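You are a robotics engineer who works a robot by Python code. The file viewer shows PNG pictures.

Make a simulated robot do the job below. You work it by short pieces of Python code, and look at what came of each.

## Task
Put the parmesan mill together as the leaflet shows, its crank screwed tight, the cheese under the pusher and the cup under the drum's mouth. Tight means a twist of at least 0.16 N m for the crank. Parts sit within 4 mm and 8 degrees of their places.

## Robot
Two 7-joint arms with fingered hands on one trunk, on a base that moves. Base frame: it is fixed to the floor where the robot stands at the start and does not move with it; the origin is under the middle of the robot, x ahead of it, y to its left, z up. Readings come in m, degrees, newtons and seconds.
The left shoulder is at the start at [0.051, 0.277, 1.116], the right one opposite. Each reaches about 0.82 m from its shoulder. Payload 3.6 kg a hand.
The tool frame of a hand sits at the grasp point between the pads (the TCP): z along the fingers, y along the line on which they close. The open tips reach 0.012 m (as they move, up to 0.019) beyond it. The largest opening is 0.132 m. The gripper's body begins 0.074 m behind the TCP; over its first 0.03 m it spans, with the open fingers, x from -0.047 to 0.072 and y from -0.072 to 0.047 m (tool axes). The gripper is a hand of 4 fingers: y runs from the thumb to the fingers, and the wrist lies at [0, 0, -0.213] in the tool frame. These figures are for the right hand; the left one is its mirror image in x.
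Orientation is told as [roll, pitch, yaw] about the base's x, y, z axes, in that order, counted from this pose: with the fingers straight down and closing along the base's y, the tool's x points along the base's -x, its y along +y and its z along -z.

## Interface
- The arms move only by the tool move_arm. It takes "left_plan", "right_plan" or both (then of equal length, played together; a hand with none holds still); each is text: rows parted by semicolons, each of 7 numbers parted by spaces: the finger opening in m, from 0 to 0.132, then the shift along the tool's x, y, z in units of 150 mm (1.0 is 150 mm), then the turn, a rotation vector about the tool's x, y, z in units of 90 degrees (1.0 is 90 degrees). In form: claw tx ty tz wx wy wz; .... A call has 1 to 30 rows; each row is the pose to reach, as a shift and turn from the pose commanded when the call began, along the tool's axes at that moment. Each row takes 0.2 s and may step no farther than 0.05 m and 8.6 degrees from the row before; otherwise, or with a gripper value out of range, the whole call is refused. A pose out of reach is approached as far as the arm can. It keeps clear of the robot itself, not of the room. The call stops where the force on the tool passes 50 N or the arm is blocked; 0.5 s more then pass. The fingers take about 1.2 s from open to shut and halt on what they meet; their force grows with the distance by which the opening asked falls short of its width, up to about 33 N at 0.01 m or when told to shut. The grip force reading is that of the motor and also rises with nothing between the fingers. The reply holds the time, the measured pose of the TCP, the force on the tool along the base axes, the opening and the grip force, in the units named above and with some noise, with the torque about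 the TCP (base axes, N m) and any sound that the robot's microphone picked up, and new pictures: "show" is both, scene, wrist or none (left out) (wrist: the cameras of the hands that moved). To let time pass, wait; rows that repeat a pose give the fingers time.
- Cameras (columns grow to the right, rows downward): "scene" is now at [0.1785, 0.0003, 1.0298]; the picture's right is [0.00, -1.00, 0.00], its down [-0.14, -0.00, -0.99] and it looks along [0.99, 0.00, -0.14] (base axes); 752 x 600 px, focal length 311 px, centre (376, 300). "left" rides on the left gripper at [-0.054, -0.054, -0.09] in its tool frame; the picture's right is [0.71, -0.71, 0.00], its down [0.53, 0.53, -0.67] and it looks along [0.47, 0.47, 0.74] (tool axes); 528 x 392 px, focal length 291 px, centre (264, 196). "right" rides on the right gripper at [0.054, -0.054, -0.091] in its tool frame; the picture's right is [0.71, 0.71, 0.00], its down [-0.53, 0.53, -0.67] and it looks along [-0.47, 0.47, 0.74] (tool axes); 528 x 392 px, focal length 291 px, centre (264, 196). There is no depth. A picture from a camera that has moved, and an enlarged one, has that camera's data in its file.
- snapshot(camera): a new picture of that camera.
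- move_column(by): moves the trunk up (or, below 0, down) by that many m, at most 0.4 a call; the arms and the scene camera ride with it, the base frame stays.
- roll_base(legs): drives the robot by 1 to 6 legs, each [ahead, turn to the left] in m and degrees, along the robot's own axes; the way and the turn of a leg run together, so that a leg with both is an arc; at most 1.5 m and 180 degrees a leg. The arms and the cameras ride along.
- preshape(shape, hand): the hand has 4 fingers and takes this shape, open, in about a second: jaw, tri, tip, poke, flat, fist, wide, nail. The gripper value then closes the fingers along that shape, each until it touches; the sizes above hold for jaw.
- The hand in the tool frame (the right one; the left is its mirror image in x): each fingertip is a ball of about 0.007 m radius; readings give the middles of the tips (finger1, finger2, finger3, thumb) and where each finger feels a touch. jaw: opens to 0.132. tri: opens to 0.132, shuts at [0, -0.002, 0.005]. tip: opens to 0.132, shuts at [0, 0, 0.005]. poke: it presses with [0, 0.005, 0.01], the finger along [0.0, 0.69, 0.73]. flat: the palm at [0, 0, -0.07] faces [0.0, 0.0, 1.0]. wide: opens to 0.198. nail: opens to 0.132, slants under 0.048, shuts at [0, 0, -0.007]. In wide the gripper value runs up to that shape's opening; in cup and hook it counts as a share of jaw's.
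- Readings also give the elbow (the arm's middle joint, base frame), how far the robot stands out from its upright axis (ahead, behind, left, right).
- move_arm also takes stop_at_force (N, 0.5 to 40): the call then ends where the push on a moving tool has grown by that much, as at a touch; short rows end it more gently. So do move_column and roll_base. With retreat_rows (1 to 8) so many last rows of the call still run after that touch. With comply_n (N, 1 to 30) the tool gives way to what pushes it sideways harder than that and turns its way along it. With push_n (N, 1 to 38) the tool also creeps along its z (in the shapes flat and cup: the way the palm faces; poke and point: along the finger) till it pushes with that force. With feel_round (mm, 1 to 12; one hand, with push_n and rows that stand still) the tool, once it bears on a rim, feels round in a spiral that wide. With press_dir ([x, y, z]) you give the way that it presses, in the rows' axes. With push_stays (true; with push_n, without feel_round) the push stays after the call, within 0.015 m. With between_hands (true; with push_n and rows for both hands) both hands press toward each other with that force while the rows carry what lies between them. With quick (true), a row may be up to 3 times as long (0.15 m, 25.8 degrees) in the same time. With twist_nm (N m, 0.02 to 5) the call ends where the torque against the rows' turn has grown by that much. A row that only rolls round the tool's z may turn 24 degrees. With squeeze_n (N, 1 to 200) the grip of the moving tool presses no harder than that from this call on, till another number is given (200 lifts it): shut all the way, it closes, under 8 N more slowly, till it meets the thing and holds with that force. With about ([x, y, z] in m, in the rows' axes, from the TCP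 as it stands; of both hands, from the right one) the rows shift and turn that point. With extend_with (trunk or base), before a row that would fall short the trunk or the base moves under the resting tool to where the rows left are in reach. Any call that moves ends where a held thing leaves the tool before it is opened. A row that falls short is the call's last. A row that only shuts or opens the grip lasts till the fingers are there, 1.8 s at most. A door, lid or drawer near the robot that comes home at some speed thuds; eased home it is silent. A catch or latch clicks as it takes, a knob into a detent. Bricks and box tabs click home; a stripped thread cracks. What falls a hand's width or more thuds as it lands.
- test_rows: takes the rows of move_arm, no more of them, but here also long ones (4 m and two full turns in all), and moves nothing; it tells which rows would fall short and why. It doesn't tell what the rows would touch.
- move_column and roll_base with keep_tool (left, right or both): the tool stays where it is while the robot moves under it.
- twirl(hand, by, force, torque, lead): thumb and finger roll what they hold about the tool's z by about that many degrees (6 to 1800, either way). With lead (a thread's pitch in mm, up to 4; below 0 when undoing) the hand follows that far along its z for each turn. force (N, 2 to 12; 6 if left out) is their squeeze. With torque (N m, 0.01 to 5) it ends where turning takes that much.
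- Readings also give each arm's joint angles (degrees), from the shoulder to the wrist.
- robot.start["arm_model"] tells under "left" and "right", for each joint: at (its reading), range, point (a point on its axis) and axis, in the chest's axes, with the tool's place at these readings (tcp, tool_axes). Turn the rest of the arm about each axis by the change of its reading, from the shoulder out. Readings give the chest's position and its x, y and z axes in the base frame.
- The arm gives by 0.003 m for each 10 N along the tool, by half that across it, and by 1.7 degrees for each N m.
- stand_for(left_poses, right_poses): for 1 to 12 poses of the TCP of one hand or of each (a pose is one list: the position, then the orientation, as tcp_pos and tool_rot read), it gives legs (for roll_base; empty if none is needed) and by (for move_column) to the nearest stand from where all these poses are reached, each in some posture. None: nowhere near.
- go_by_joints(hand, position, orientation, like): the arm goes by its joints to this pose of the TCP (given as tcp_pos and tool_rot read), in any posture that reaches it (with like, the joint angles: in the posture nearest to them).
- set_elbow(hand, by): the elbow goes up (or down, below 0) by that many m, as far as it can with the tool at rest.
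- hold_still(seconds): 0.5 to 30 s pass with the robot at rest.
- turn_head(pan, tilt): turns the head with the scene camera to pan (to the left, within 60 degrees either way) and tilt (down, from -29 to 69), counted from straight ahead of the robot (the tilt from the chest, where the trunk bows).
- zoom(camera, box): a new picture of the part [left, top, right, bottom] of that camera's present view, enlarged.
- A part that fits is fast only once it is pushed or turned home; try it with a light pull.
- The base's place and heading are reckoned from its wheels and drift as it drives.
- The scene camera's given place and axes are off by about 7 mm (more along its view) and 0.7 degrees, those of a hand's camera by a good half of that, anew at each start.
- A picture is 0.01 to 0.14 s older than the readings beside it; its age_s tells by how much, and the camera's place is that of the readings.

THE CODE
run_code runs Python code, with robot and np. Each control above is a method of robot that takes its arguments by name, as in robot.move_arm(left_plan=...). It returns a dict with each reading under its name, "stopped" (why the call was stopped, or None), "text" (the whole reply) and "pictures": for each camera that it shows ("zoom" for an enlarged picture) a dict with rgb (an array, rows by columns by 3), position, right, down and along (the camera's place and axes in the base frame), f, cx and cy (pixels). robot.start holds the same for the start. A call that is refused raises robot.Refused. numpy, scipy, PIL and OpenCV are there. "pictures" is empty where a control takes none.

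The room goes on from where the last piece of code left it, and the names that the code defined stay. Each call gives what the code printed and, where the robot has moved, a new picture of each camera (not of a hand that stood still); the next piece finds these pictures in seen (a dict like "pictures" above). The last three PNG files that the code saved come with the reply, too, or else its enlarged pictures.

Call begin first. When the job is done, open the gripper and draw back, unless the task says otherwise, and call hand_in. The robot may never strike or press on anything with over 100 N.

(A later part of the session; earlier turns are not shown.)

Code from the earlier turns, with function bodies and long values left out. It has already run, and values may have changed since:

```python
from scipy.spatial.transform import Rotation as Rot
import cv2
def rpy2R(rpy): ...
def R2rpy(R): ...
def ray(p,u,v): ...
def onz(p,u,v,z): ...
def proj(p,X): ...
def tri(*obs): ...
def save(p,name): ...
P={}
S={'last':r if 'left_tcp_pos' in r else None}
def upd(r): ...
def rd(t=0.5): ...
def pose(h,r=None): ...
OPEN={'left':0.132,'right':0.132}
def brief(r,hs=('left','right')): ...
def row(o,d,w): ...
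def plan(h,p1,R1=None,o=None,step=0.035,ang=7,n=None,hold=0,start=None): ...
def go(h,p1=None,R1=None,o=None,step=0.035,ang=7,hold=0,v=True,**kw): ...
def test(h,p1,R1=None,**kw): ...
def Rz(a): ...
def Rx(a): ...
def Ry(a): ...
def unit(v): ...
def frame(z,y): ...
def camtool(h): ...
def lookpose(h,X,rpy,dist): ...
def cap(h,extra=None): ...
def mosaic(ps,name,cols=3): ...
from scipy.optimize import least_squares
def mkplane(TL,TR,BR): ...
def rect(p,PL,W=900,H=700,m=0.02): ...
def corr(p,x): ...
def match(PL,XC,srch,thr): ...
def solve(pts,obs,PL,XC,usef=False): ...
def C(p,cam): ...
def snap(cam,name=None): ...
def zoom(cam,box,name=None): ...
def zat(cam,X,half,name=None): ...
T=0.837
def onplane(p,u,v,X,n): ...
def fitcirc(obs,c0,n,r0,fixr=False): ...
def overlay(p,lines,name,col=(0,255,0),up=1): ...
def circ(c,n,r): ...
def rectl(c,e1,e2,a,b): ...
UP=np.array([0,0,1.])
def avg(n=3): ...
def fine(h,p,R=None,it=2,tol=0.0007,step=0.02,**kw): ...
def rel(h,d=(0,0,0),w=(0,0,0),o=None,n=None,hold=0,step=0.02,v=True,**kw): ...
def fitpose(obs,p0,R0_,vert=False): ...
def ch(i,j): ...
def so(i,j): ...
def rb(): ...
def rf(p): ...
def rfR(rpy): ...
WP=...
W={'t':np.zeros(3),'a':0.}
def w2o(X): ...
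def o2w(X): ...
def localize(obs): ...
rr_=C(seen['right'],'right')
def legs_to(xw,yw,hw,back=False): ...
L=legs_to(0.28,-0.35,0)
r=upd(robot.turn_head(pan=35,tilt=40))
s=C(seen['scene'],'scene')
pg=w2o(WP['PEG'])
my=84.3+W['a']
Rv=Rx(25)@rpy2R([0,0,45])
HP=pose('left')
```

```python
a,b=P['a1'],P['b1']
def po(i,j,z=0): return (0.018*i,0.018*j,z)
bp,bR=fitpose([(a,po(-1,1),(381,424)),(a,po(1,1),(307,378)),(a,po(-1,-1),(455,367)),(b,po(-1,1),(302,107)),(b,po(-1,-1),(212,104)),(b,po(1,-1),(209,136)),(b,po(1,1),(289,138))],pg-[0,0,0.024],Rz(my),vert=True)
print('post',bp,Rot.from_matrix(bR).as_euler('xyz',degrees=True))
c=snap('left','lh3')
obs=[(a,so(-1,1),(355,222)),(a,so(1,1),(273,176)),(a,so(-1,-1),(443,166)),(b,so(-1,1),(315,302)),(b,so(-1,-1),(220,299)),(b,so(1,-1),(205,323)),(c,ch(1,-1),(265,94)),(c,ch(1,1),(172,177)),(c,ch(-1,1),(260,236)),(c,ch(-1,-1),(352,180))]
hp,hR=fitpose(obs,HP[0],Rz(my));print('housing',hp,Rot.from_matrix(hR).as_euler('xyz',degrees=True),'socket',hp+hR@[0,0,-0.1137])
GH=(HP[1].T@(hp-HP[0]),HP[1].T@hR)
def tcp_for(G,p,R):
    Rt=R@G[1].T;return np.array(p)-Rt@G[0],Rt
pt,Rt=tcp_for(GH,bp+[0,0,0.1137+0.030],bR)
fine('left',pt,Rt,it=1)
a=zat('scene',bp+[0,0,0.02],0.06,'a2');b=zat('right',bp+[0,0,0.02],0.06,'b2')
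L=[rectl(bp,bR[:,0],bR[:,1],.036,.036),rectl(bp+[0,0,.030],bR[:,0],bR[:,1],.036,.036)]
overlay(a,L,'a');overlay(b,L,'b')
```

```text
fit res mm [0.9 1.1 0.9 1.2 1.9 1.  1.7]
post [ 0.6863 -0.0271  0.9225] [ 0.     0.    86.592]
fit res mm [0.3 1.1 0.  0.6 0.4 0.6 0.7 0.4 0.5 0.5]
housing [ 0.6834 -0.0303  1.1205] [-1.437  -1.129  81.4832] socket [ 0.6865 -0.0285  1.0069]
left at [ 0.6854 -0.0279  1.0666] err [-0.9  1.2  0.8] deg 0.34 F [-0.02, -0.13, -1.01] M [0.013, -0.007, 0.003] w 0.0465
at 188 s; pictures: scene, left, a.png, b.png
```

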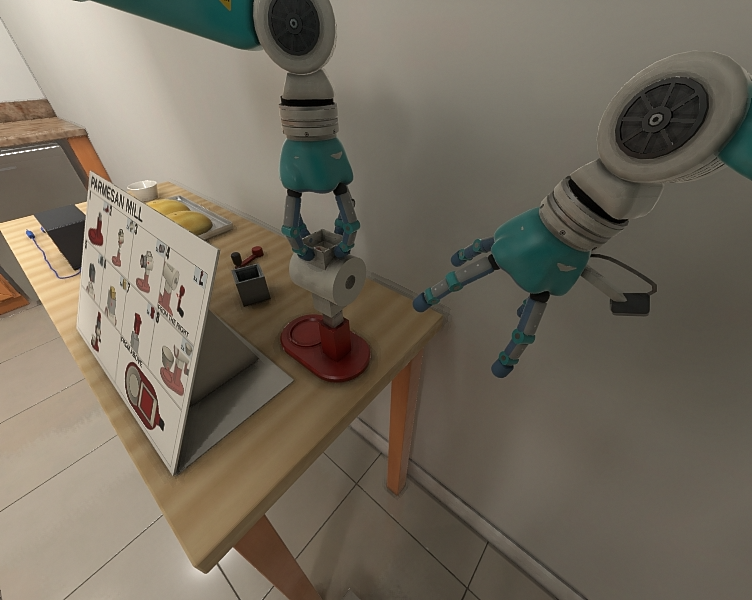

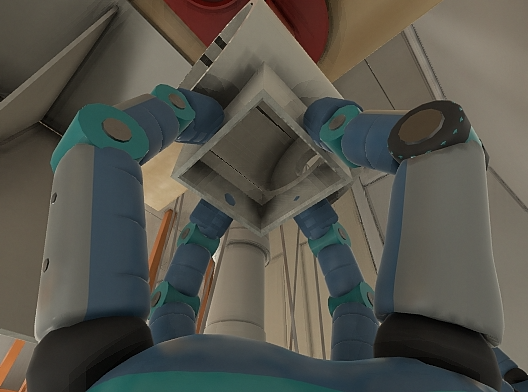

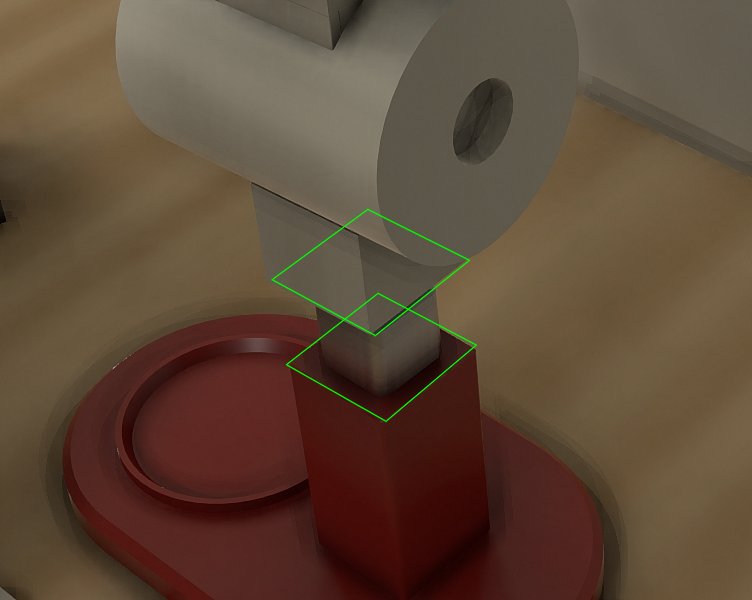

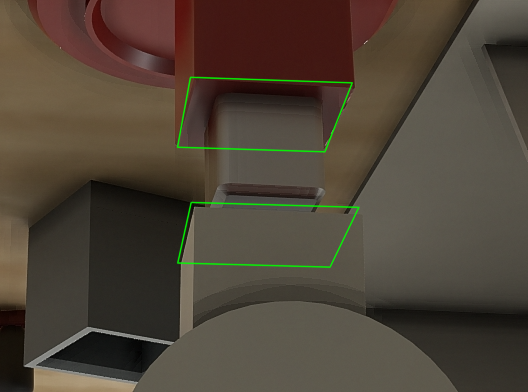

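```python
def enh(p,name,g=0.6,up=1):
    im=np.asarray(p['rgb']).astype(float);lo,hi=np.percentile(im,[0.5,99.5]);im=np.clip((im-lo)/(hi-lo),0,1)**g*255
    im=im.astype(np.uint8)
    if up!=1: im=cv2.resize(im,None,fx=up,fy=up,interpolation=cv2.INTER_CUBIC)
    save(im,name)
a=zat('scene',bp+[0,0,0.01],0.03,'a2');b=zat('right',bp+[0,0,0.015],0.03,'b2')
enh(a,'a');enh(b,'b',up=2)
```

```text
at 188 s; pictures: a.png, b.png
```

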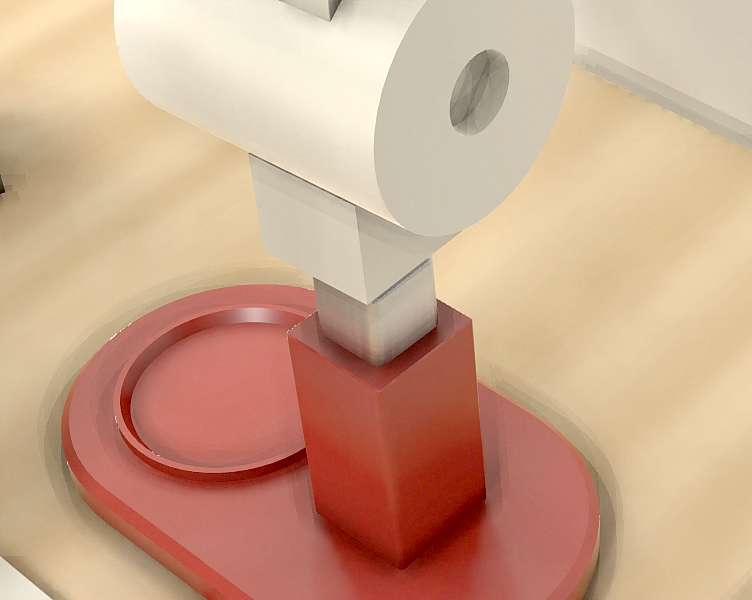

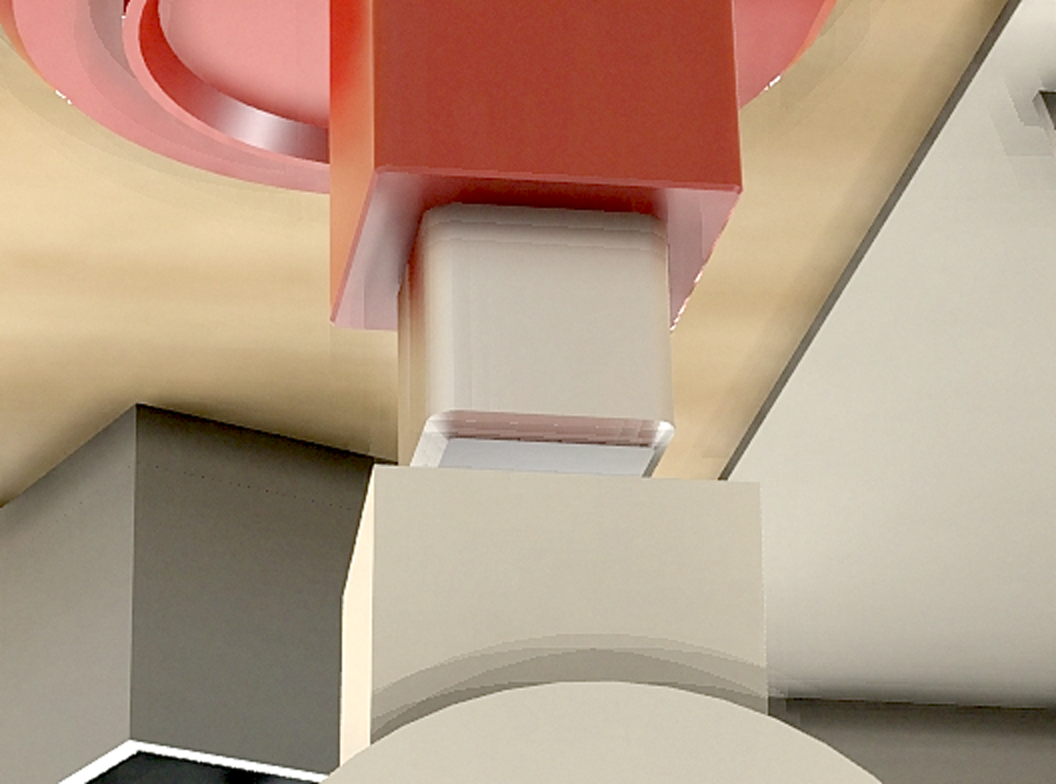

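```python
def fitsq(obs,p0,yaw):
    # free xyz + yaw, plus per-camera handled by caller
    return fitpose(obs,p0,Rz(yaw),vert=True)
yawof=lambda R:np.degrees(np.arctan2(R[1,0],R[0,0]))
pa=[(a,po(-1,1),(379,391)),(a,po(1,1),(287,334)),(a,po(-1,-1),(472,319))];pb=[(b,po(-1,1),(371,94.5)),(b,po(-1,-1),(189,83.5)),(b,po(1,-1),(165.5,161))]
sa=[(a,po(-1,1),(367,304)),(a,po(1,1),(266,250)),(a,po(-1,-1),(462,231))];sb=[(b,po(-1,1),(380,241)),(b,po(-1,-1),(186.5,232)),(b,po(1,-1),(171,299))]
for n,o,z in(('post',pa+pb,0),('sock',sa+sb,0.03)):
    p_,R_=fitsq(o,bp+[0,0,z],84);print(n,p_,yawof(R_))
    for oo in(o[:3],o[3:]):
        X=np.array([onz(q[0],*q[2],p_[2]) for q in oo]);d=np.array([X[1]-X[0],X[2]-X[0]]);print('   ',X.round(4).tolist(),np.degrees(np.arctan2(d[:,1],d[:,0])),np.linalg.norm(d,axis=1))
```

```text
fit res mm [0.2 0.8 0.5 0.6 0.3 0.3]
post [ 0.6861 -0.0275  0.9227] 84.11543993656777
    [[0.6666, -0.0433, 0.9227], [0.6699, -0.0088, 0.9227], [0.7017, -0.047, 0.9227]] [84.4261 -6.093 ] [0.0347 0.0353]
    [[0.6666, -0.0426, 0.9227], [0.702, -0.0466, 0.9227], [0.7058, -0.0121, 0.9227]] [-6.5606 37.8548] [0.0356 0.0497]
fit res mm [0.2 0.4 0.2 0.6 0.3 0.3]
sock [ 0.6856 -0.0264  0.953 ] 86.19591561436985
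    [[0.6666, -0.043, 0.953], [0.6685, -0.0078, 0.953], [0.7021, -0.0457, 0.953]] [86.9123 -4.4948] [0.0352 0.0356]
    [[0.6662, -0.0416, 0.953], [0.7026, -0.0453, 0.953], [0.7047, -0.0105, 0.953]] [-5.8821 38.8681] [0.0366 0.0495]
at 188 s; pictures: none, as the robot has not moved
```

```python
bp=np.array([0.6861,-0.0275,0.9227]);byaw=83.8;bR=Rz(byaw)
rel('left',[0.0005,-0.001,0],[0,0,-1.8],v=False)
z0=pose('left')[0][2]
r=rel('left',[0,0,-0.033],step=0.002,stop_at_force=6)
print('down',z0-pose('left')[0][2])
a=zat('scene',bp+[0,0,0.03],0.06,'a2')
```

```text
t 192.5 stopped: stopped in row 17 (left hand): the force on the tool changed by as much as was asked; the commanded pose now lies on the row's line, as far along as the tool got
  left [0.6861, -0.0308, 1.0361] [1.5, 1.0, 85.8] F [-3.4, -1.9, -0.4] M [0.11, -0.04, -0.02] w 0.0466 g 22.3
    q [58.4, 66.7, -76.5, 104.5, -99.5, 70.9, 48.5] elb [0.508, 0.1734, 1.3536]
  # left_touch: [[-0.0272, 0.0001, 0.0042], [-0.0001, 0.0247, 0.0048], [0.0227, -0.0001, 0.0039], [-0.0008, -0.0255, 0.004]]
  # left joints allow a turn about the tool's z of: [220.0, -120.0]
  # heard: snap
  # stopped in row 17 (left hand): the force on the tool changed by as much as was asked; the commanded pose now lies on the row's line, as far along as the tool got
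down 0.030200000000000005
at 192 s; pictures: scene, left, 243_zoom.png
```

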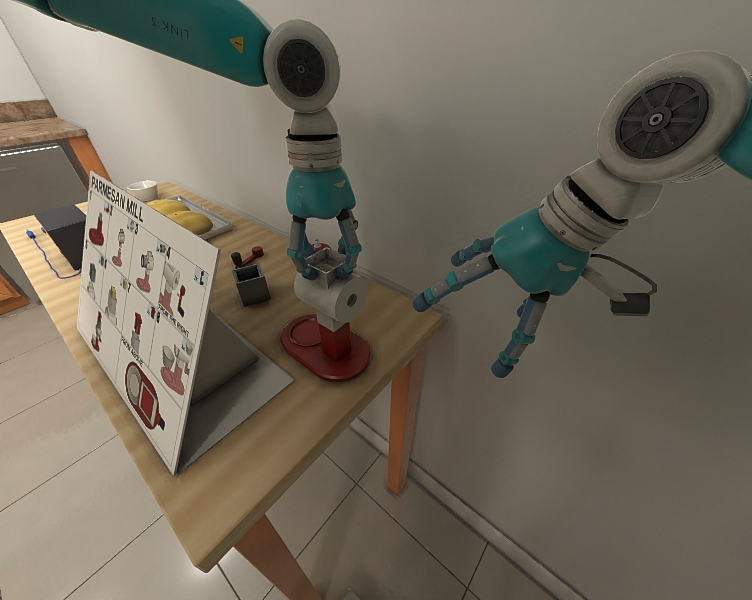

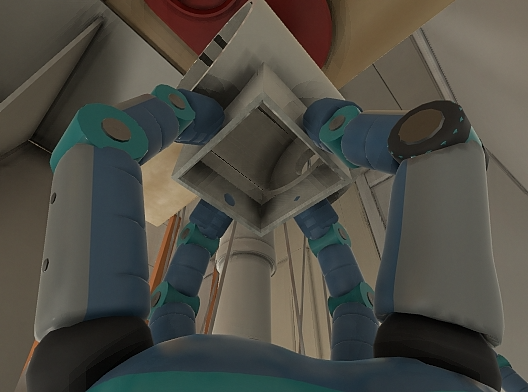

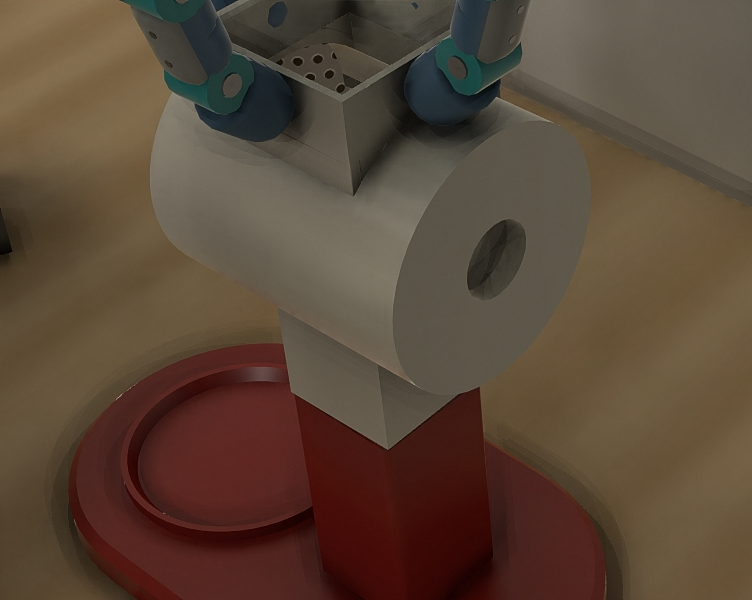

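```python
r=rel('left',[-0.0004,0,0.003],step=0.0005,stop_at_force=2.5)
r=rd();print(r['left_mean force'])
a=zat('scene',bp+[0,0,0.03],0.06,'a3')
r=rel('left',[0,0,-(pose('left')[0][2]-1.0362)],step=0.0005,stop_at_force=5,v=False)
r=rel('left',o=0.075,hold=2,v=False)
r=rel('left',[0,0,0.06],step=0.012)
r=rel('left',[0,0,0.08],step=0.03,v=False)
a=zat('scene',bp+[0,0,0.06],0.1,'a4');b=zat('right',bp+[0,0,0.06],0.1,'b4')
```

```text
t 194.1 stopped: stopped in row 6 (left hand): the force on the tool changed by as much as was asked; the commanded pose now lies on the row's line, as far along as the tool got
  left [0.6861, -0.0308, 1.0361] [1.5, 1.0, 85.8] F [-3.6, -1.4, 0.6] M [0.06, -0.06, 0.0] w 0.0465 g 21.8
    q [58.4, 66.8, -76.5, 104.6, -99.6, 70.9, 48.5] elb [0.508, 0.1734, 1.3536]
  # left_touch: [[-0.0273, 0.0001, 0.0045], [0.0004, 0.025, 0.0046], [0.0226, 0.0002, 0.004], [-0.0002, -0.0248, 0.004]]
  # left joints allow a turn about the tool's z of: [220.0, -120.0]
  # stopped in row 6 (left hand): the force on the tool changed by as much as was asked; the commanded pose now lies on the row's line, as far along as the tool got
[-3.42, -1.08, 0.25]
t 198.5 stopped: None
  left [0.6858, -0.0299, 1.0973] [1.5, 1.1, 85.8] F [0.4, 0.0, -0.1] M [0.02, -0.04, -0.02] w 0.0752 g 0.1
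    q [62.9, 71.2, -72.9, 108.9, -93.9, 76.5, 48.6] elb [0.5011, 0.1804, 1.3815]
  # left joints allow a turn about the tool's z of: [220.0, -120.0]
at 199 s; pictures: scene, left, 248_zoom.png, 254_zoom.png, 256_zoom.png
```

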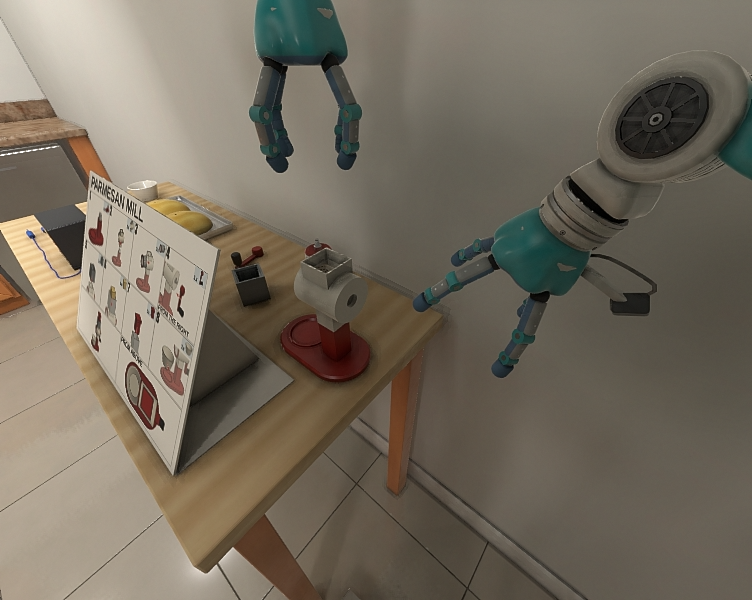

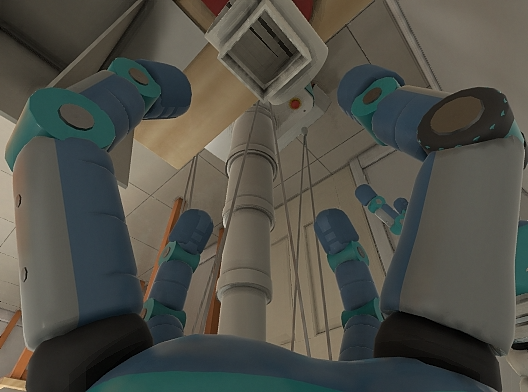

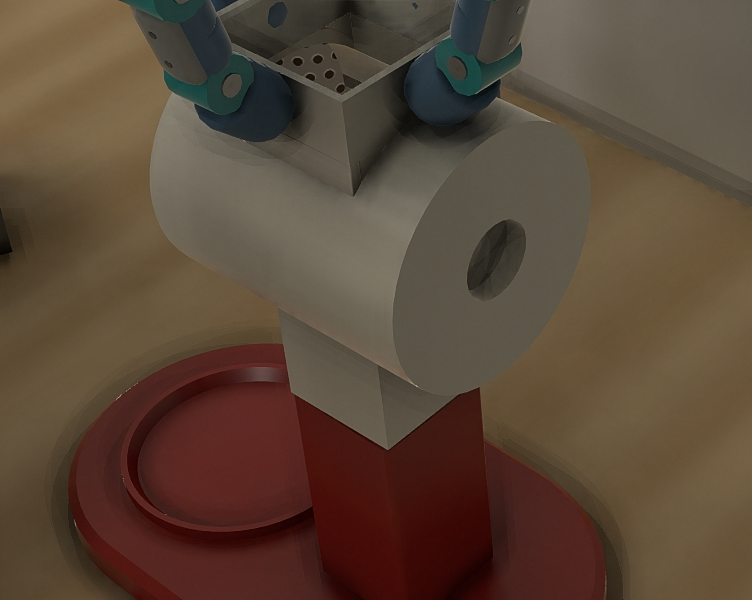

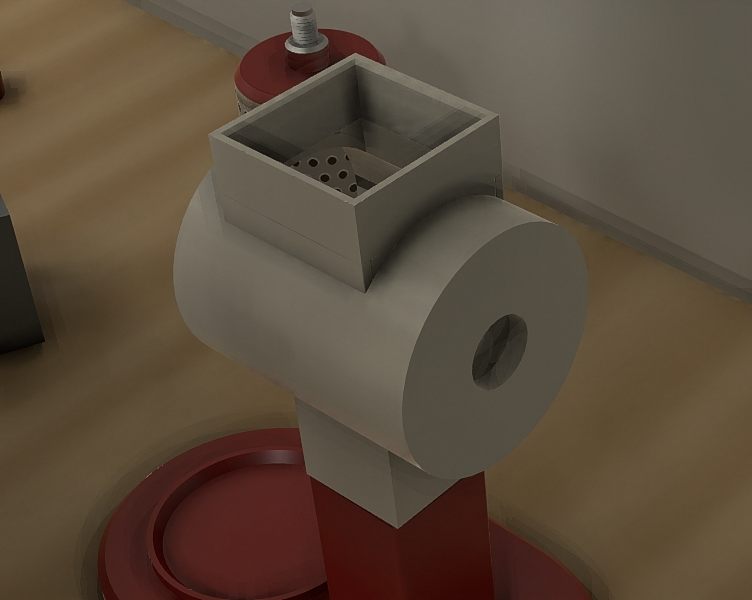

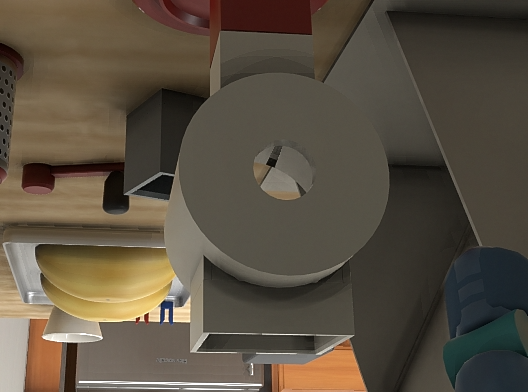

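```python
WP['POST']=o2w(bp);WYAW=byaw-W['a'];print(WP['POST'],WYAW)
a,b=P['a4'],P['b4']
axm=bR[:,0];hc=bp+[0,0,0.0633]
print('back',fitcirc([(a,[(403,410),(450,478),(589,290),(540,224),(440,280),(530,430)]),(b,[(177,175),(283,73),(389,180),(285,287)])],hc-axm*0.038,axm,0.035),hc)
print('hole',fitcirc([(a,[(472,368),(485,390),(527,335),(513,314)]),(b,[(253,168),(284,139),(315,170),(285,200)])],hc-axm*0.038,axm,0.01))
print('chute',tri((a,356,205),(b,354,335)),tri((a,499,114),(b,203,333)),tri((a,355,54),(b,190,352)))
def travel():
    for h,s_ in(('left',1),('right',-1)):
        pass
go('right',rf([0.40,-0.14,1.15]),rfR([0,0,0]),v=False)
go('right',rf([0.40,-0.14,1.27]),rfR([0,0,0]),v=False)
go('left',rf([0.40,0.2,1.27]),rfR([0,0,0]),v=False)
print(S['last']['stands out'])
r=upd(robot.roll_base(legs=[[-0.24,0]]))
L=legs_to(0.17,0.45,45);print(L)
robot.turn_head(pan=-45,tilt=35)
r=upd(robot.roll_base(legs=L));brief(r);print(r['robot x, y, heading'],r['stands out'])
```

```text
[ 0.7004 -0.0188  0.9227] 85.53958887844148
back (array([ 0.6822, -0.0715,  0.9886]), np.float64(0.03556315760792716), np.float64(0.002200401111385468)) [ 0.6861 -0.0275  0.986 ]
hole (array([ 0.6825, -0.0714,  0.9872]), np.float64(0.010435590407280312), np.float64(0.00033053428986083884))
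chute (array([ 0.6592, -0.0507,  1.0378]), [0.0001, 0.0001]) (array([ 0.7091, -0.0548,  1.0379]), [0.0001, 0.0001]) (array([ 0.7135, -0.0046,  1.0374]), [0.0003, 0.0003])
[0.482, 0.258, 0.526, 0.473]
[[0, 80.63669765864984], [0.8047609867887069, 0], [0, -35.47628653709131]]
t 220.1 stopped: None
  left [0.3621, 0.8834, 1.2676] [0.0, 0.0, 41.1] F [-0.3, -0.1, 0.3] M [-0.01, 0.01, -0.02] w 0.0752 g 0.0
    q [82.6, 58.5, -61.8, 113.6, -80.5, 97.3, -16.9] elb [0.1037, 1.0102, 1.4402]
  right [0.5824, 0.632, 1.2732] [-0.2, 0.2, 41.5] F [-0.1, 0.7, 0.0] M [0.01, -0.02, 0.01] w 0.1316 g 0.0
    q [84.3, 47.3, -59.9, 109.2, 97.9, -100.7, -10.4] elb [0.7033, 0.3766, 1.4307]
[0.1906, 0.4699, 41.5] [0.481, 0.259, 0.525, 0.473]
at 220 s; pictures: scene, right, left
```

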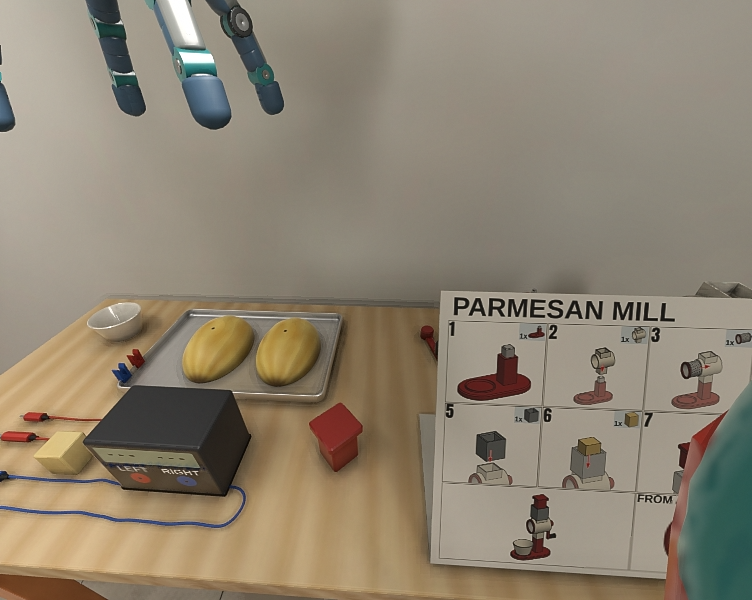

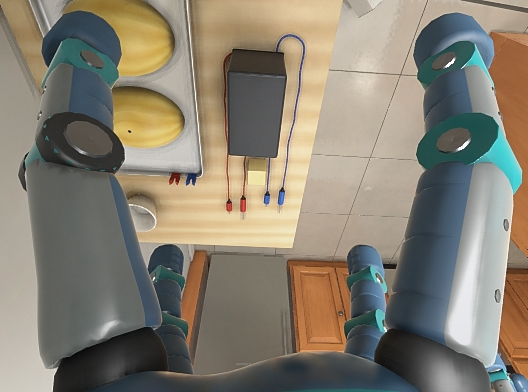

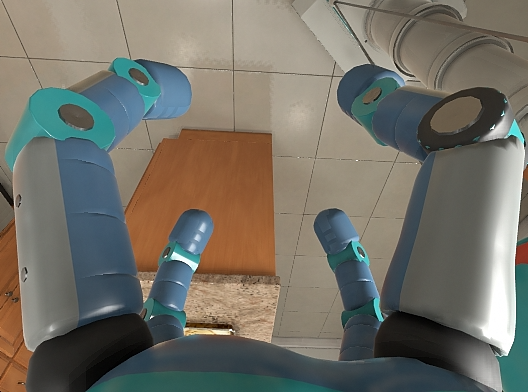

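```python
s=C(seen['scene'],'scene')
localize([(s,'LTL',(441,291)),(s,'STUD',(534,289)),(s,WP['POST']+[0.027,0.023,0.115],(700,282))])
dp=w2o(WP['STUD']);wa=W['a']-5.6;print(dp,wa)
Rd=rpy2R([0,0,wa-45])
go('right',w2o([0.74,0.3,1.25]),rpy2R([0,0,-70]),step=0.03,ang=6)
go('right',w2o([0.77,0.27,1.10]),rpy2R([0,0,-90]),step=0.025,ang=6)
snap('right','r6');zat('right',dp-[0,0,0.05],0.08,'d1')
go('right',dp+Rz(wa)@[-0.05,0,0.09],Rd,o=0.09,step=0.02,ang=6)
snap('right','r7');zat('right',dp-[0,0,0.05],0.08,'d2')
```

```text
drift [-0.0159  0.0561 -3.1182] res [ 1.5 -2.  -0.7  2.8 -1.6  3.2] robot in world [0.1837 0.4244 0.    ] 44.618190091302274
[0.856  0.1698 0.94  ] -8.718190091302272
t 224.4 stopped: None
  right [0.7398, 0.3155, 1.2483] [0.0, 0.0, -69.7] F [0.4, -0.3, 0.0] M [-0.03, -0.02, -0.02] w 0.1316 g 0.1
    q [56.1, 113.2, -57.3, 121.8, 107.8, -79.8, 46.0] elb [0.5998, 0.0656, 1.5048]
  # right joints allow a turn about the tool's z of: [120.0, -210.0]
    err mm [ 0.5  0.1 -1.7] deg 0.3
t 226.2 stopped: None
  right [0.7674, 0.2852, 1.1009] [0.0, 0.2, -90.0] F [-0.1, -0.3, -0.4] M [-0.04, 0.01, 0.03] w 0.1316 g 0.0
    q [41.2, 104.9, -68.3, 114.8, 93.7, -58.8, 62.8] elb [0.6248, 0.0756, 1.4614]
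  # right joints allow a turn about the tool's z of: [100.0, -230.0]
    err mm [-0.2  1.4  0.9] deg 0.2
t 228.1 stopped: None
  right [0.8065, 0.1747, 1.0305] [0.0, -0.1, -53.7] F [-1.2, 0.0, 0.2] M [0.01, -0.01, -0.01] w 0.0884 g 0.1
    q [29.8, 103.5, -74.5, 96.5, 103.4, -44.8, 2.0] elb [0.6266, 0.0688, 1.4445]
  # right joints allow a turn about the tool's z of: [170.0, -170.0]
    err mm [-0.  -2.7  0.5] deg 0.1
at 228 s; pictures: scene, right, 269_zoom.png, 273_zoom.png
```

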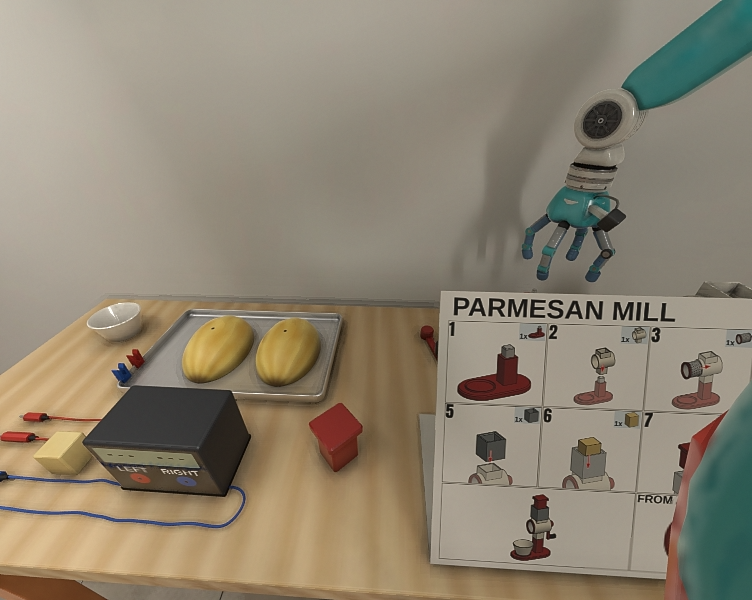

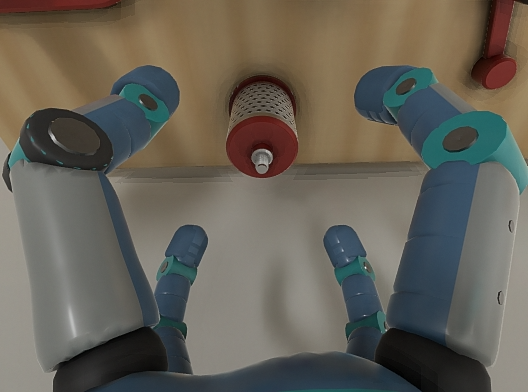

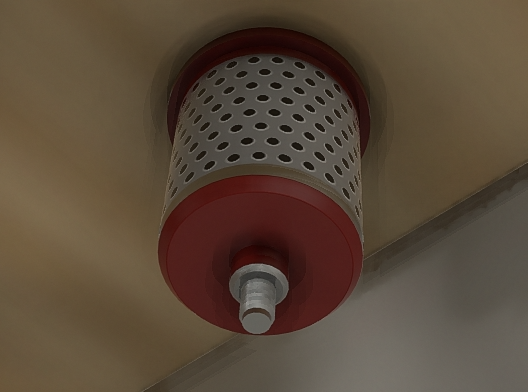

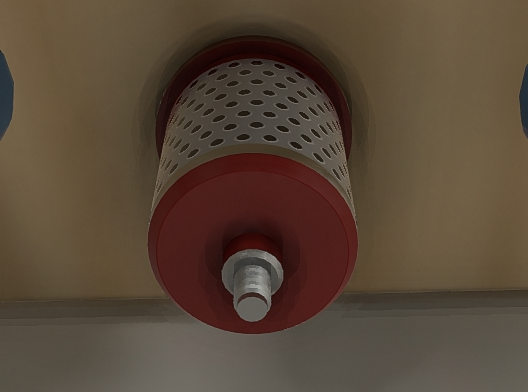

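```python
a,b=P['d1'],P['d2']
tip,e=tri((a,257,322),(b,251.5,308.5));print('tip',tip,e)
def circ_z(obs,xy,z0,r0):
    def f(x): return [np.linalg.norm(onz(p,u,v,x[0])[:2]-xy)-x[1] for p,uv in obs for u,v in uv]
    s=least_squares(f,[z0,r0],x_scale=0.001);return s.x,np.abs(s.fun).max().round(4)
print('top face',fitcirc([(a,[(166,262),(260,193),(352,265),(262,335)]),(b,[(157,250),(253,171),(348,250),(253,332)])],tip-[0,0,0.025],UP,0.025))
print('body top',circ_z([(a,[(158,250),(260,175),(362,255)]),(b,[(148,240),(253,153),(358,240)])],tip[:2],0.91,0.028))
print('washer',circ_z([(a,[(229,286),(259,264),(289,286)]),(b,[(221,275),(252,249),(284,275)])],tip[:2],0.925,0.008))
print('flange bot',circ_z([(a,[(168,103),(265,27),(371,117),(200,48),(340,55)]),(b,[(155,125),(253,36),(353,125),(185,62),(320,60)])],tip[:2],0.837,0.033))
print('stud r',np.linalg.norm(onz(b,233,297,tip[2]-0.002)-onz(b,272,297,tip[2]-0.002))/2)
print('edge',onz(b,100,296,T),onz(b,500,290,T))
p=P['r7'];print('table edge',onz(p,120,167,T),onz(p,410,163,T))
```

```text
tip [0.8603 0.1653 0.9404] [0.0003, 0.0003]
top face (array([0.8596, 0.1655, 0.9174]), np.float64(0.026832494558736757), np.float64(0.00037614503744737293))
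body top (array([0.9125, 0.03  ]), np.float64(0.0004))
washer (array([0.9255, 0.0086]), np.float64(0.0002))
flange bot (array([0.838 , 0.0346]), np.float64(0.0006))
stud r 0.0051244920508086746
edge [0.9205 0.0928 0.837 ] [0.9417 0.2545 0.837 ]
table edge [ 0.9075 -0.0136  0.837 ] [0.9527 0.3278 0.837 ]
at 228 s; pictures: none, as the robot has not moved
```

```python
dxy=np.array([0.8599,0.1654])
r=go('right',[*dxy,0.985],Rd,o=0.082,step=0.01,stop_at_force=5)
fine('right',np.array([*dxy,0.96]),Rd,it=2,step=0.008,stop_at_force=5)
p=snap('right');overlay(p,[circ([*dxy,0.9174],UP,0.0268),circ([*dxy,0.9404],UP,0.004)],'a')
r=rel('right',[0,0,0.903-pose('right')[0][2]],step=0.006,stop_at_force=4)
if not r['stopped']:
    r=rel('right',o=0.0,hold=2,squeeze_n=18);print(r['right_fingertips'])
```

```text
t 231.3 stopped: None
  right [0.8592, 0.1654, 0.9837] [-0.1, -0.1, -53.8] F [0.0, -0.9, 0.2] M [-0.02, 0.0, -0.03] w 0.081 g 0.0
    q [33.0, 90.9, -77.8, 75.0, 109.5, -47.0, -10.2] elb [0.6492, 0.0959, 1.3887]
  # right joints allow a turn about the tool's z of: [180.0, -160.0]
    err mm [-0.7  0.  -1.3] deg 0.2
right at [0.8611 0.1642 0.9597] err [ 1.2 -1.2 -0.3] deg 0.13 F [-0.04, -0.29, -0.0] M [0.013, -0.003, 0.003] w 0.081
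t 239.3 stopped: None
  right [0.859, 0.1662, 0.9026] [0.0, -0.1, -53.8] F [0.4, -0.1, -0.2] M [-0.01, 0.01, -0.01] w 0.081 g 0.1
    q [29.6, 78.1, -79.5, 60.6, 111.9, -42.2, -16.0] elb [0.6612, 0.1202, 1.3245]
  # right joints allow a turn about the tool's z of: [210.0, -160.0]
t 241.2 stopped: None
  right [0.8585, 0.1664, 0.9025] [0.0, -0.1, -53.8] F [0.6, 0.4, -0.6] M [0.01, -0.03, -0.02] w 0.054 g 17.7
    q [29.6, 78.2, -79.6, 60.9, 111.7, -42.2, -15.8] elb [0.6587, 0.1192, 1.3223]
  # right_touch: [[0.0301, -0.0005, 0.0051], [-0.0003, 0.0303, 0.0052], [-0.0297, 0.0, 0.005], [-0.0005, -0.0286, 0.0048]]
  # right joints allow a turn about the tool's z of: [210.0, -160.0]
[[0.0328, -0.0002, 0.0045], [0.0006, 0.034, 0.0045], [-0.0331, -0.0002, 0.0054], [0.0, -0.0327, 0.0061]]
at 241 s; pictures: scene, right, a.png
```

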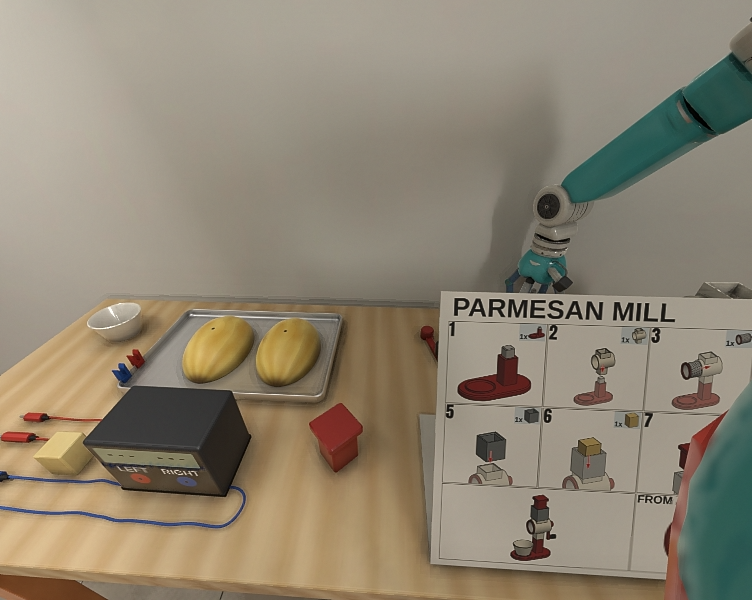

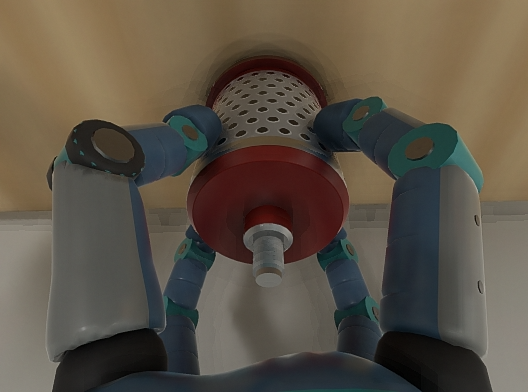

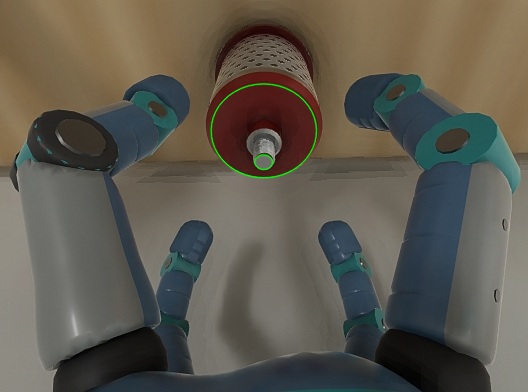

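```python
r=rel('right',[-0.002,0,0.04],step=0.008,squeeze_n=22,v=False)
r=go('right',w2o([0.78,0.2,1.06]),None,step=0.02,v=False);r=rd();print(r['right_mean force'])
r=go('right',w2o([0.76,0.28,1.28]),None,step=0.03,v=False)
r=go('right',rf([0.40,-0.16,1.30]),rfR([0,0,0]),step=0.03,ang=6)
print(S['last']['stands out'])
L=legs_to(0.04,-0.35,0,back=True);print(L)
robot.turn_head(pan=30,tilt=40)
r=upd(robot.roll_base(legs=L));brief(r);print(r['robot x, y, heading'],r['stands out'])
```

```text
[0.11, 0.07, -0.52]
t 251.2 stopped: None
  right [0.5971, 0.6138, 1.3023] [0.4, -0.1, 41.5] F [0.0, 0.4, -0.6] M [-0.03, 0.01, -0.01] w 0.054 g 21.8
    q [85.4, 51.9, -57.7, 110.4, 101.3, -102.0, -12.2] elb [0.7069, 0.3545, 1.4524]
  # right_touch: [[0.0301, 0.0001, 0.0049], [-0.0001, 0.0302, 0.005], [-0.03, 0.0001, 0.0049], [-0.0002, -0.0294, 0.0048]]
  # right joints allow a turn about the tool's z of: [190.0, -160.0]
    err mm [ 0.9 -1.3  2.3] deg 0.4
[0.48, 0.26, 0.524, 0.495]
[[0, 34.8705690721265], [-0.78765892083477, 0], [0, -79.48875916342877]]
t 263.1 stopped: None
  left [0.4102, -0.0612, 1.2672] [0.2, 0.0, -1.6] F [-0.8, 0.6, -0.4] M [0.02, -0.03, 0.02] w 0.0753 g 0.1
    q [82.3, 58.2, -62.0, 113.8, -81.0, 97.0, -16.6] elb [0.3072, 0.208, 1.4438]
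  right [0.3977, -0.4176, 1.3025] [0.4, -0.1, -1.5] F [0.4, -0.4, -0.4] M [-0.02, 0.0, 0.01] w 0.0536 g 22.2
    q [85.3, 52.3, -57.5, 110.6, 101.3, -102.0, -12.3] elb [0.3, -0.6822, 1.449]
  # right_touch: [[0.0286, 0.0001, 0.0044], [0.0, 0.0293, 0.0055], [-0.0302, -0.0001, 0.005], [-0.0002, -0.0293, 0.004]]
[-0.0013, -0.2431, -1.6] [0.481, 0.252, 0.524, 0.497]
at 263 s; pictures: scene, right, left
```

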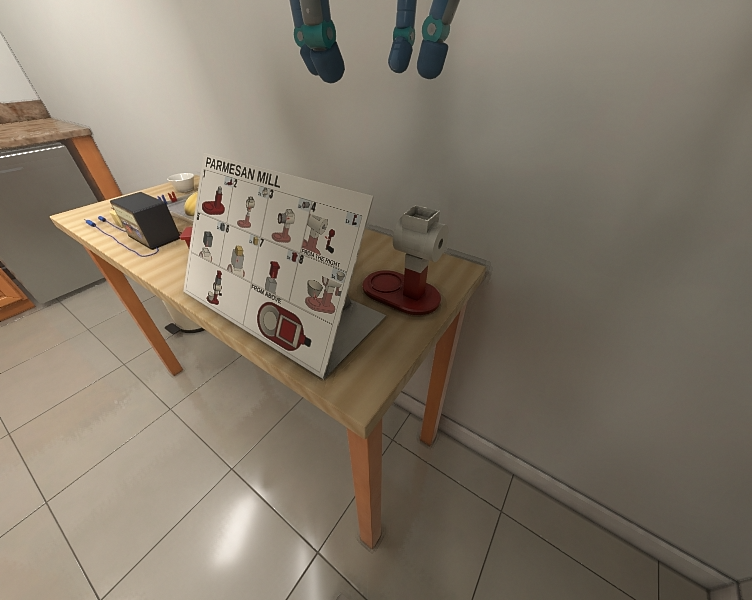

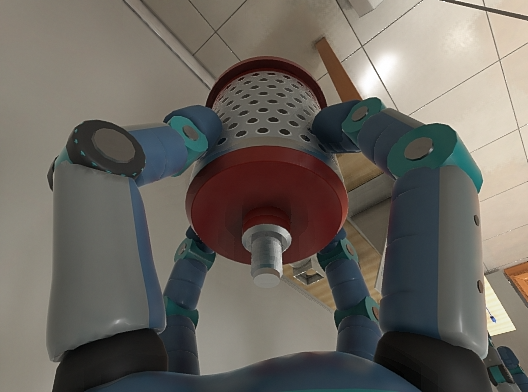

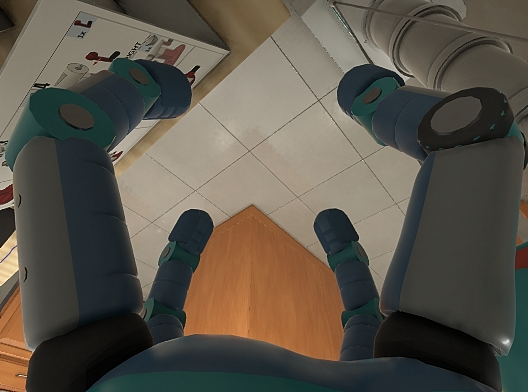

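```python
s=C(seen['scene'],'scene')
def chute_w(i,j): return WP['POST']+Rz(WYAW)@[0.025*i,0.025*j,0.115]
localize([(s,'LTL',(203,152)),(s,'LTR',(372,195)),(s,'LBR',(324,377)),(s,chute_w(-1,1),(427,221)),(s,chute_w(1,-1),(415,205))])
L=legs_to(0.30,-0.35,0);print(L)
r=upd(robot.roll_base(legs=L));brief(r);print(r['robot x, y, heading'],r['stands out'])
r=upd(robot.turn_head(pan=35,tilt=35))
```

```text
drift [-0.0235  0.0164 -0.6013] res [ 0.4 -0.4  1.1 -0.2 -0.4  0.7 -0.7 -0.3 -0.6 -0.2] robot in world [ 0.0249 -0.2593  0.    ] -0.9986737111146187
[[0, -17.248994874632416], [0.28966654215348225, 0], [0, 18.24766858574705]]
t 267.8 stopped: None
  left [0.6868, -0.1621, 1.2679] [0.2, 0.0, -1.1] F [0.0, -0.3, 0.5] M [0.02, 0.03, 0.02] w 0.0753 g 0.0
    q [82.3, 58.1, -62.0, 113.6, -81.0, 97.0, -16.7] elb [0.5781, 0.1046, 1.4419]
  right [0.6774, -0.5197, 1.3012] [0.3, -0.1, -0.8] F [0.2, 0.4, -1.2] M [-0.01, -0.01, 0.0] w 0.0537 g 21.9
    q [85.2, 52.2, -57.5, 110.5, 101.3, -102.1, -12.5] elb [0.5845, -0.7871, 1.4489]
  # right_touch: [[0.0285, 0.0001, 0.0042], [0.0007, 0.0298, 0.0054], [-0.0299, 0.0002, 0.0056], [0.0, -0.0293, 0.0047]]
[0.277, -0.3548, -0.9] [0.481, 0.26, 0.523, 0.497]
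at 269 s; pictures: scene, right, left
```

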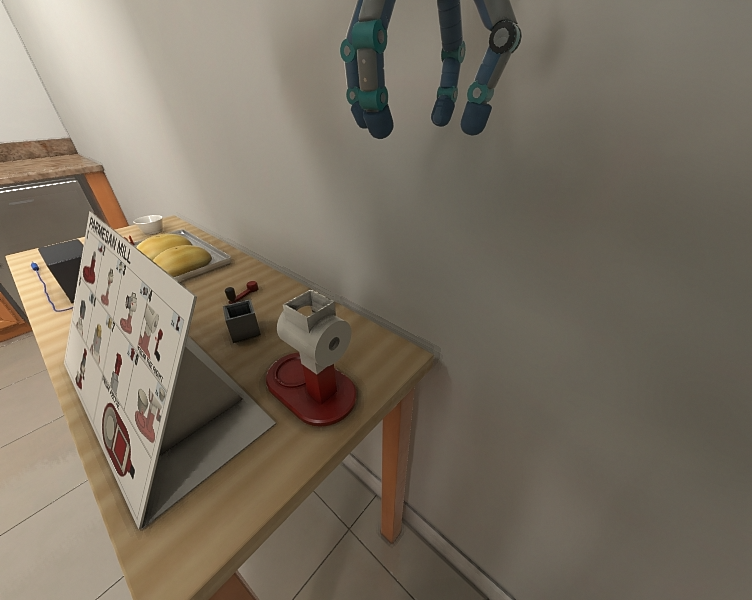

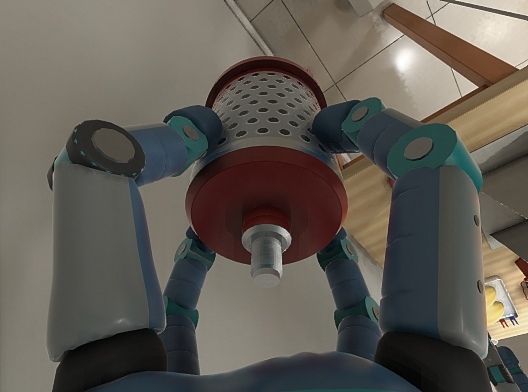

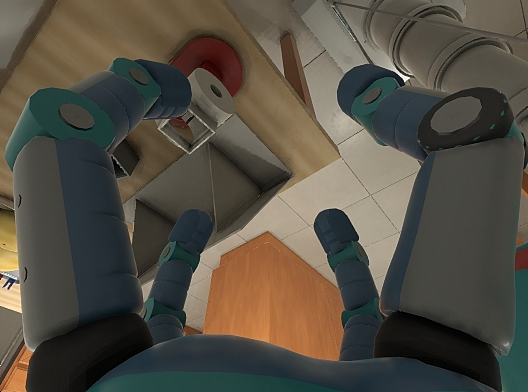

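```python
s=C(seen['scene'],'scene')
localize([(s,'LTL',(89,211)),(s,'LTR',(195,296)),(s,'LBR',(139,528)),(s,chute_w(-1,1),(309,318)),(s,chute_w(1,-1),(309,289))])
bp=w2o(WP['POST']);byaw=WYAW+W['a'];A=Rz(byaw)[:,0];Xf=-Rz(byaw)[:,1];print(bp,byaw,A,Xf)
r=upd(robot.preshape(shape='tip',hand='left'));OPEN['left']=0.132;print(r['left_fingertips'])
go('left',None,None,o=0.09,v=False);print(S['last']['left_fingertips'])
tl=np.radians(40);zl=-A*np.sin(tl)-UP*np.cos(tl)
RL1=frame(zl,Xf);RL2=frame(zl,-Xf)
hc=bp+[0,0,0.0648]
for R_ in(RL1,RL2):
    for d in(0.14,0.06):
        print(R2rpy(R_),d);test('left',hc+A*d,R_)
RR=frame(A,UP-Xf);print(RR@camtool('right')[0],R2rpy(RR))
test('right',[0.66,-0.22,1.14],RR)
```

```text
drift [-0.0184  0.0267 -2.0609] res [-0.7 -0.7 -0.1 -0.6  0.8 -0.1 -2.5  0.8  2.7  0.6] robot in world [ 0.3089 -0.3706  0.    ] 1.1609041239745594
[ 0.6809 -0.0173  0.9227] 83.47868475446691 [0.1136 0.9935 0.    ] [ 0.9935 -0.1136 -0.    ]
[[-0.0942, 0.0001, -0.0082], [0.0006, 0.0721, 0.0053], [0.0913, 0.0004, -0.0038], [0.0, -0.0728, 0.0063]]
[[-0.0972, 0.0, -0.0103], [0.0, 0.0507, 0.0046], [0.0936, -0.0004, -0.0081], [-0.0001, -0.0525, 0.0064]]
[  0.     -40.     -96.5213] 0.14
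left hand would fall short: row 6 (row 6: joint 7 at its end (1 is at the shoulder); short by 0.061 m and 15.0 degrees; another posture of the arm reaches the last pose; with extend_with the robot looks for a place from which the rows are in reach)
left fingertips at the last pose, as now bent (base frame): [[0.689, 0.054, 1.058], [0.747, 0.112, 0.984], [0.706, 0.198, 0.933], [0.645, 0.123, 0.983]]
[  0.     -40.     -96.5213] 0.06
left hand would fall short: row 6 (row 6: joint 7 at its end (1 is at the shoulder); short by 0.032 m and 9.0 degrees; another posture of the arm reaches the last pose; with extend_with the robot looks for a place from which the rows are in reach)
left fingertips at the last pose, as now bent (base frame): [[0.68, -0.026, 1.057], [0.738, 0.033, 0.984], [0.697, 0.118, 0.933], [0.636, 0.044, 0.983]]
[-0.     40.     83.4787] 0.14
every row is in reach
left fingertips at the last pose, as now bent (base frame): [[0.706, 0.201, 0.933], [0.646, 0.124, 0.984], [0.689, 0.055, 1.054], [0.748, 0.112, 0.983]]
[-0.     40.     83.4787] 0.06
every row is in reach
left fingertips at the last pose, as now bent (base frame): [[0.697, 0.122, 0.933], [0.637, 0.044, 0.984], [0.68, -0.025, 1.054], [0.739, 0.032, 0.983]]
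[-0.0102 -0.0894 -0.0764] [ 90.     -45.      -6.5213]
every row is in reach
right fingertips at the last pose, as now bent (base frame): [[0.638, -0.213, 1.117], [0.638, -0.212, 1.164], [0.685, -0.218, 1.164], [0.685, -0.218, 1.117]]
at 271 s; pictures: scene, left
```

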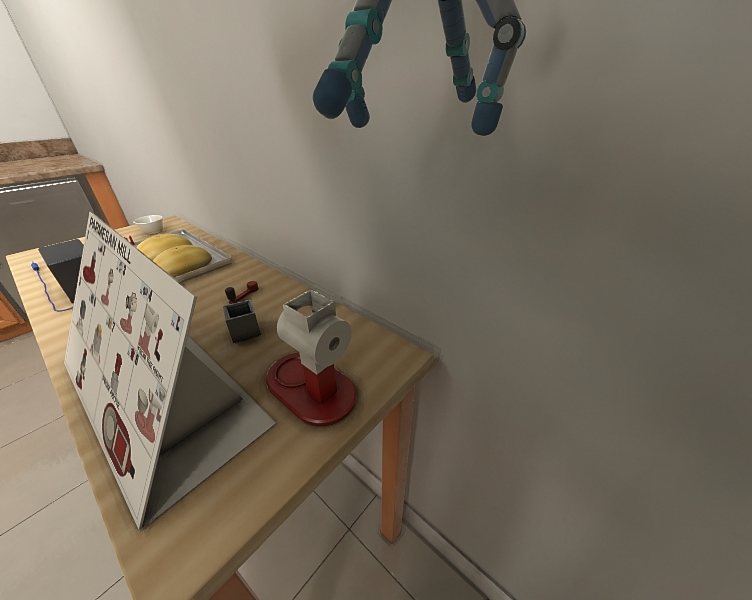

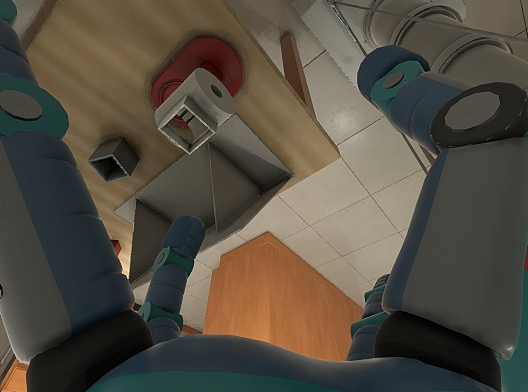

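```python
tl=np.radians(45);zl=-A*np.sin(tl)-UP*np.cos(tl);RL=frame(zl,-Xf)
go('left',[0.68,-0.06,1.24],RL,step=0.03,ang=7)
go('right',[0.66,-0.27,1.14],RR,step=0.025,ang=5)
robot.turn_head(pan=20,tilt=25);rd()
pr,Rr=pose('right')
a=zat('scene',pr+Rr[:,2]*0.02,0.09,'a5');b=zat('left',pr+Rr[:,2]*0.05,0.07,'b5')
def drum_lines(c,n):
    # c: centre of flange outer face, n: toward the stud
    return [circ(c,n,0.0346),circ(c+n*0.005,n,0.0346),circ(c+n*0.0755,n,0.030),circ(c+n*0.0804,n,0.0268),circ(c+n*0.1034,n,0.004),circ(c+n*0.0885,n,0.0086)]
fc=pr+Rr[:,2]*0.0655
overlay(a,drum_lines(fc,-Rr[:,2]),'a');overlay(b,drum_lines(fc,-Rr[:,2]),'b')
```

```text
t 274.7 stopped: None
  left [0.6791, -0.0605, 1.2405] [0.0, 44.9, 83.8] F [-0.7, 0.1, -0.3] M [0.01, 0.01, 0.0] w 0.0908 g 0.2
    q [51.3, 87.1, -53.0, 106.4, -44.2, 67.5, 15.4] elb [0.4353, 0.2187, 1.4217]
  # right_touch: [[0.0288, 0.0001, 0.0042], [-0.0002, 0.0303, 0.0053], [-0.0292, -0.0001, 0.0046], [-0.0004, -0.029, 0.0047]]
  # left joints allow a turn about the tool's z of: [200.0, -170.0]
    err mm [-0.9 -0.5  0.5] deg 0.3
t 279.4 stopped: None
  right [0.6624, -0.2713, 1.1404] [89.9, -45.3, -6.3] F [0.1, 0.5, -1.4] M [-0.01, 0.02, 0.01] w 0.0537 g 22.0
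    q [61.5, 32.8, -94.4, 97.3, 62.2, 24.7, -45.0] elb [0.5823, -0.7319, 1.2759]
  # right_touch: [[0.0294, -0.0002, 0.004], [-0.0004, 0.0308, 0.0048], [-0.03, -0.0003, 0.0045], [-0.0002, -0.0291, 0.0052]]
  # right joints allow a turn about the tool's z of: [220.0, -230.0]
    err mm [ 2.4 -1.3  0.4] deg 0.3
at 281 s; pictures: scene, right, left, a.png, b.png
```

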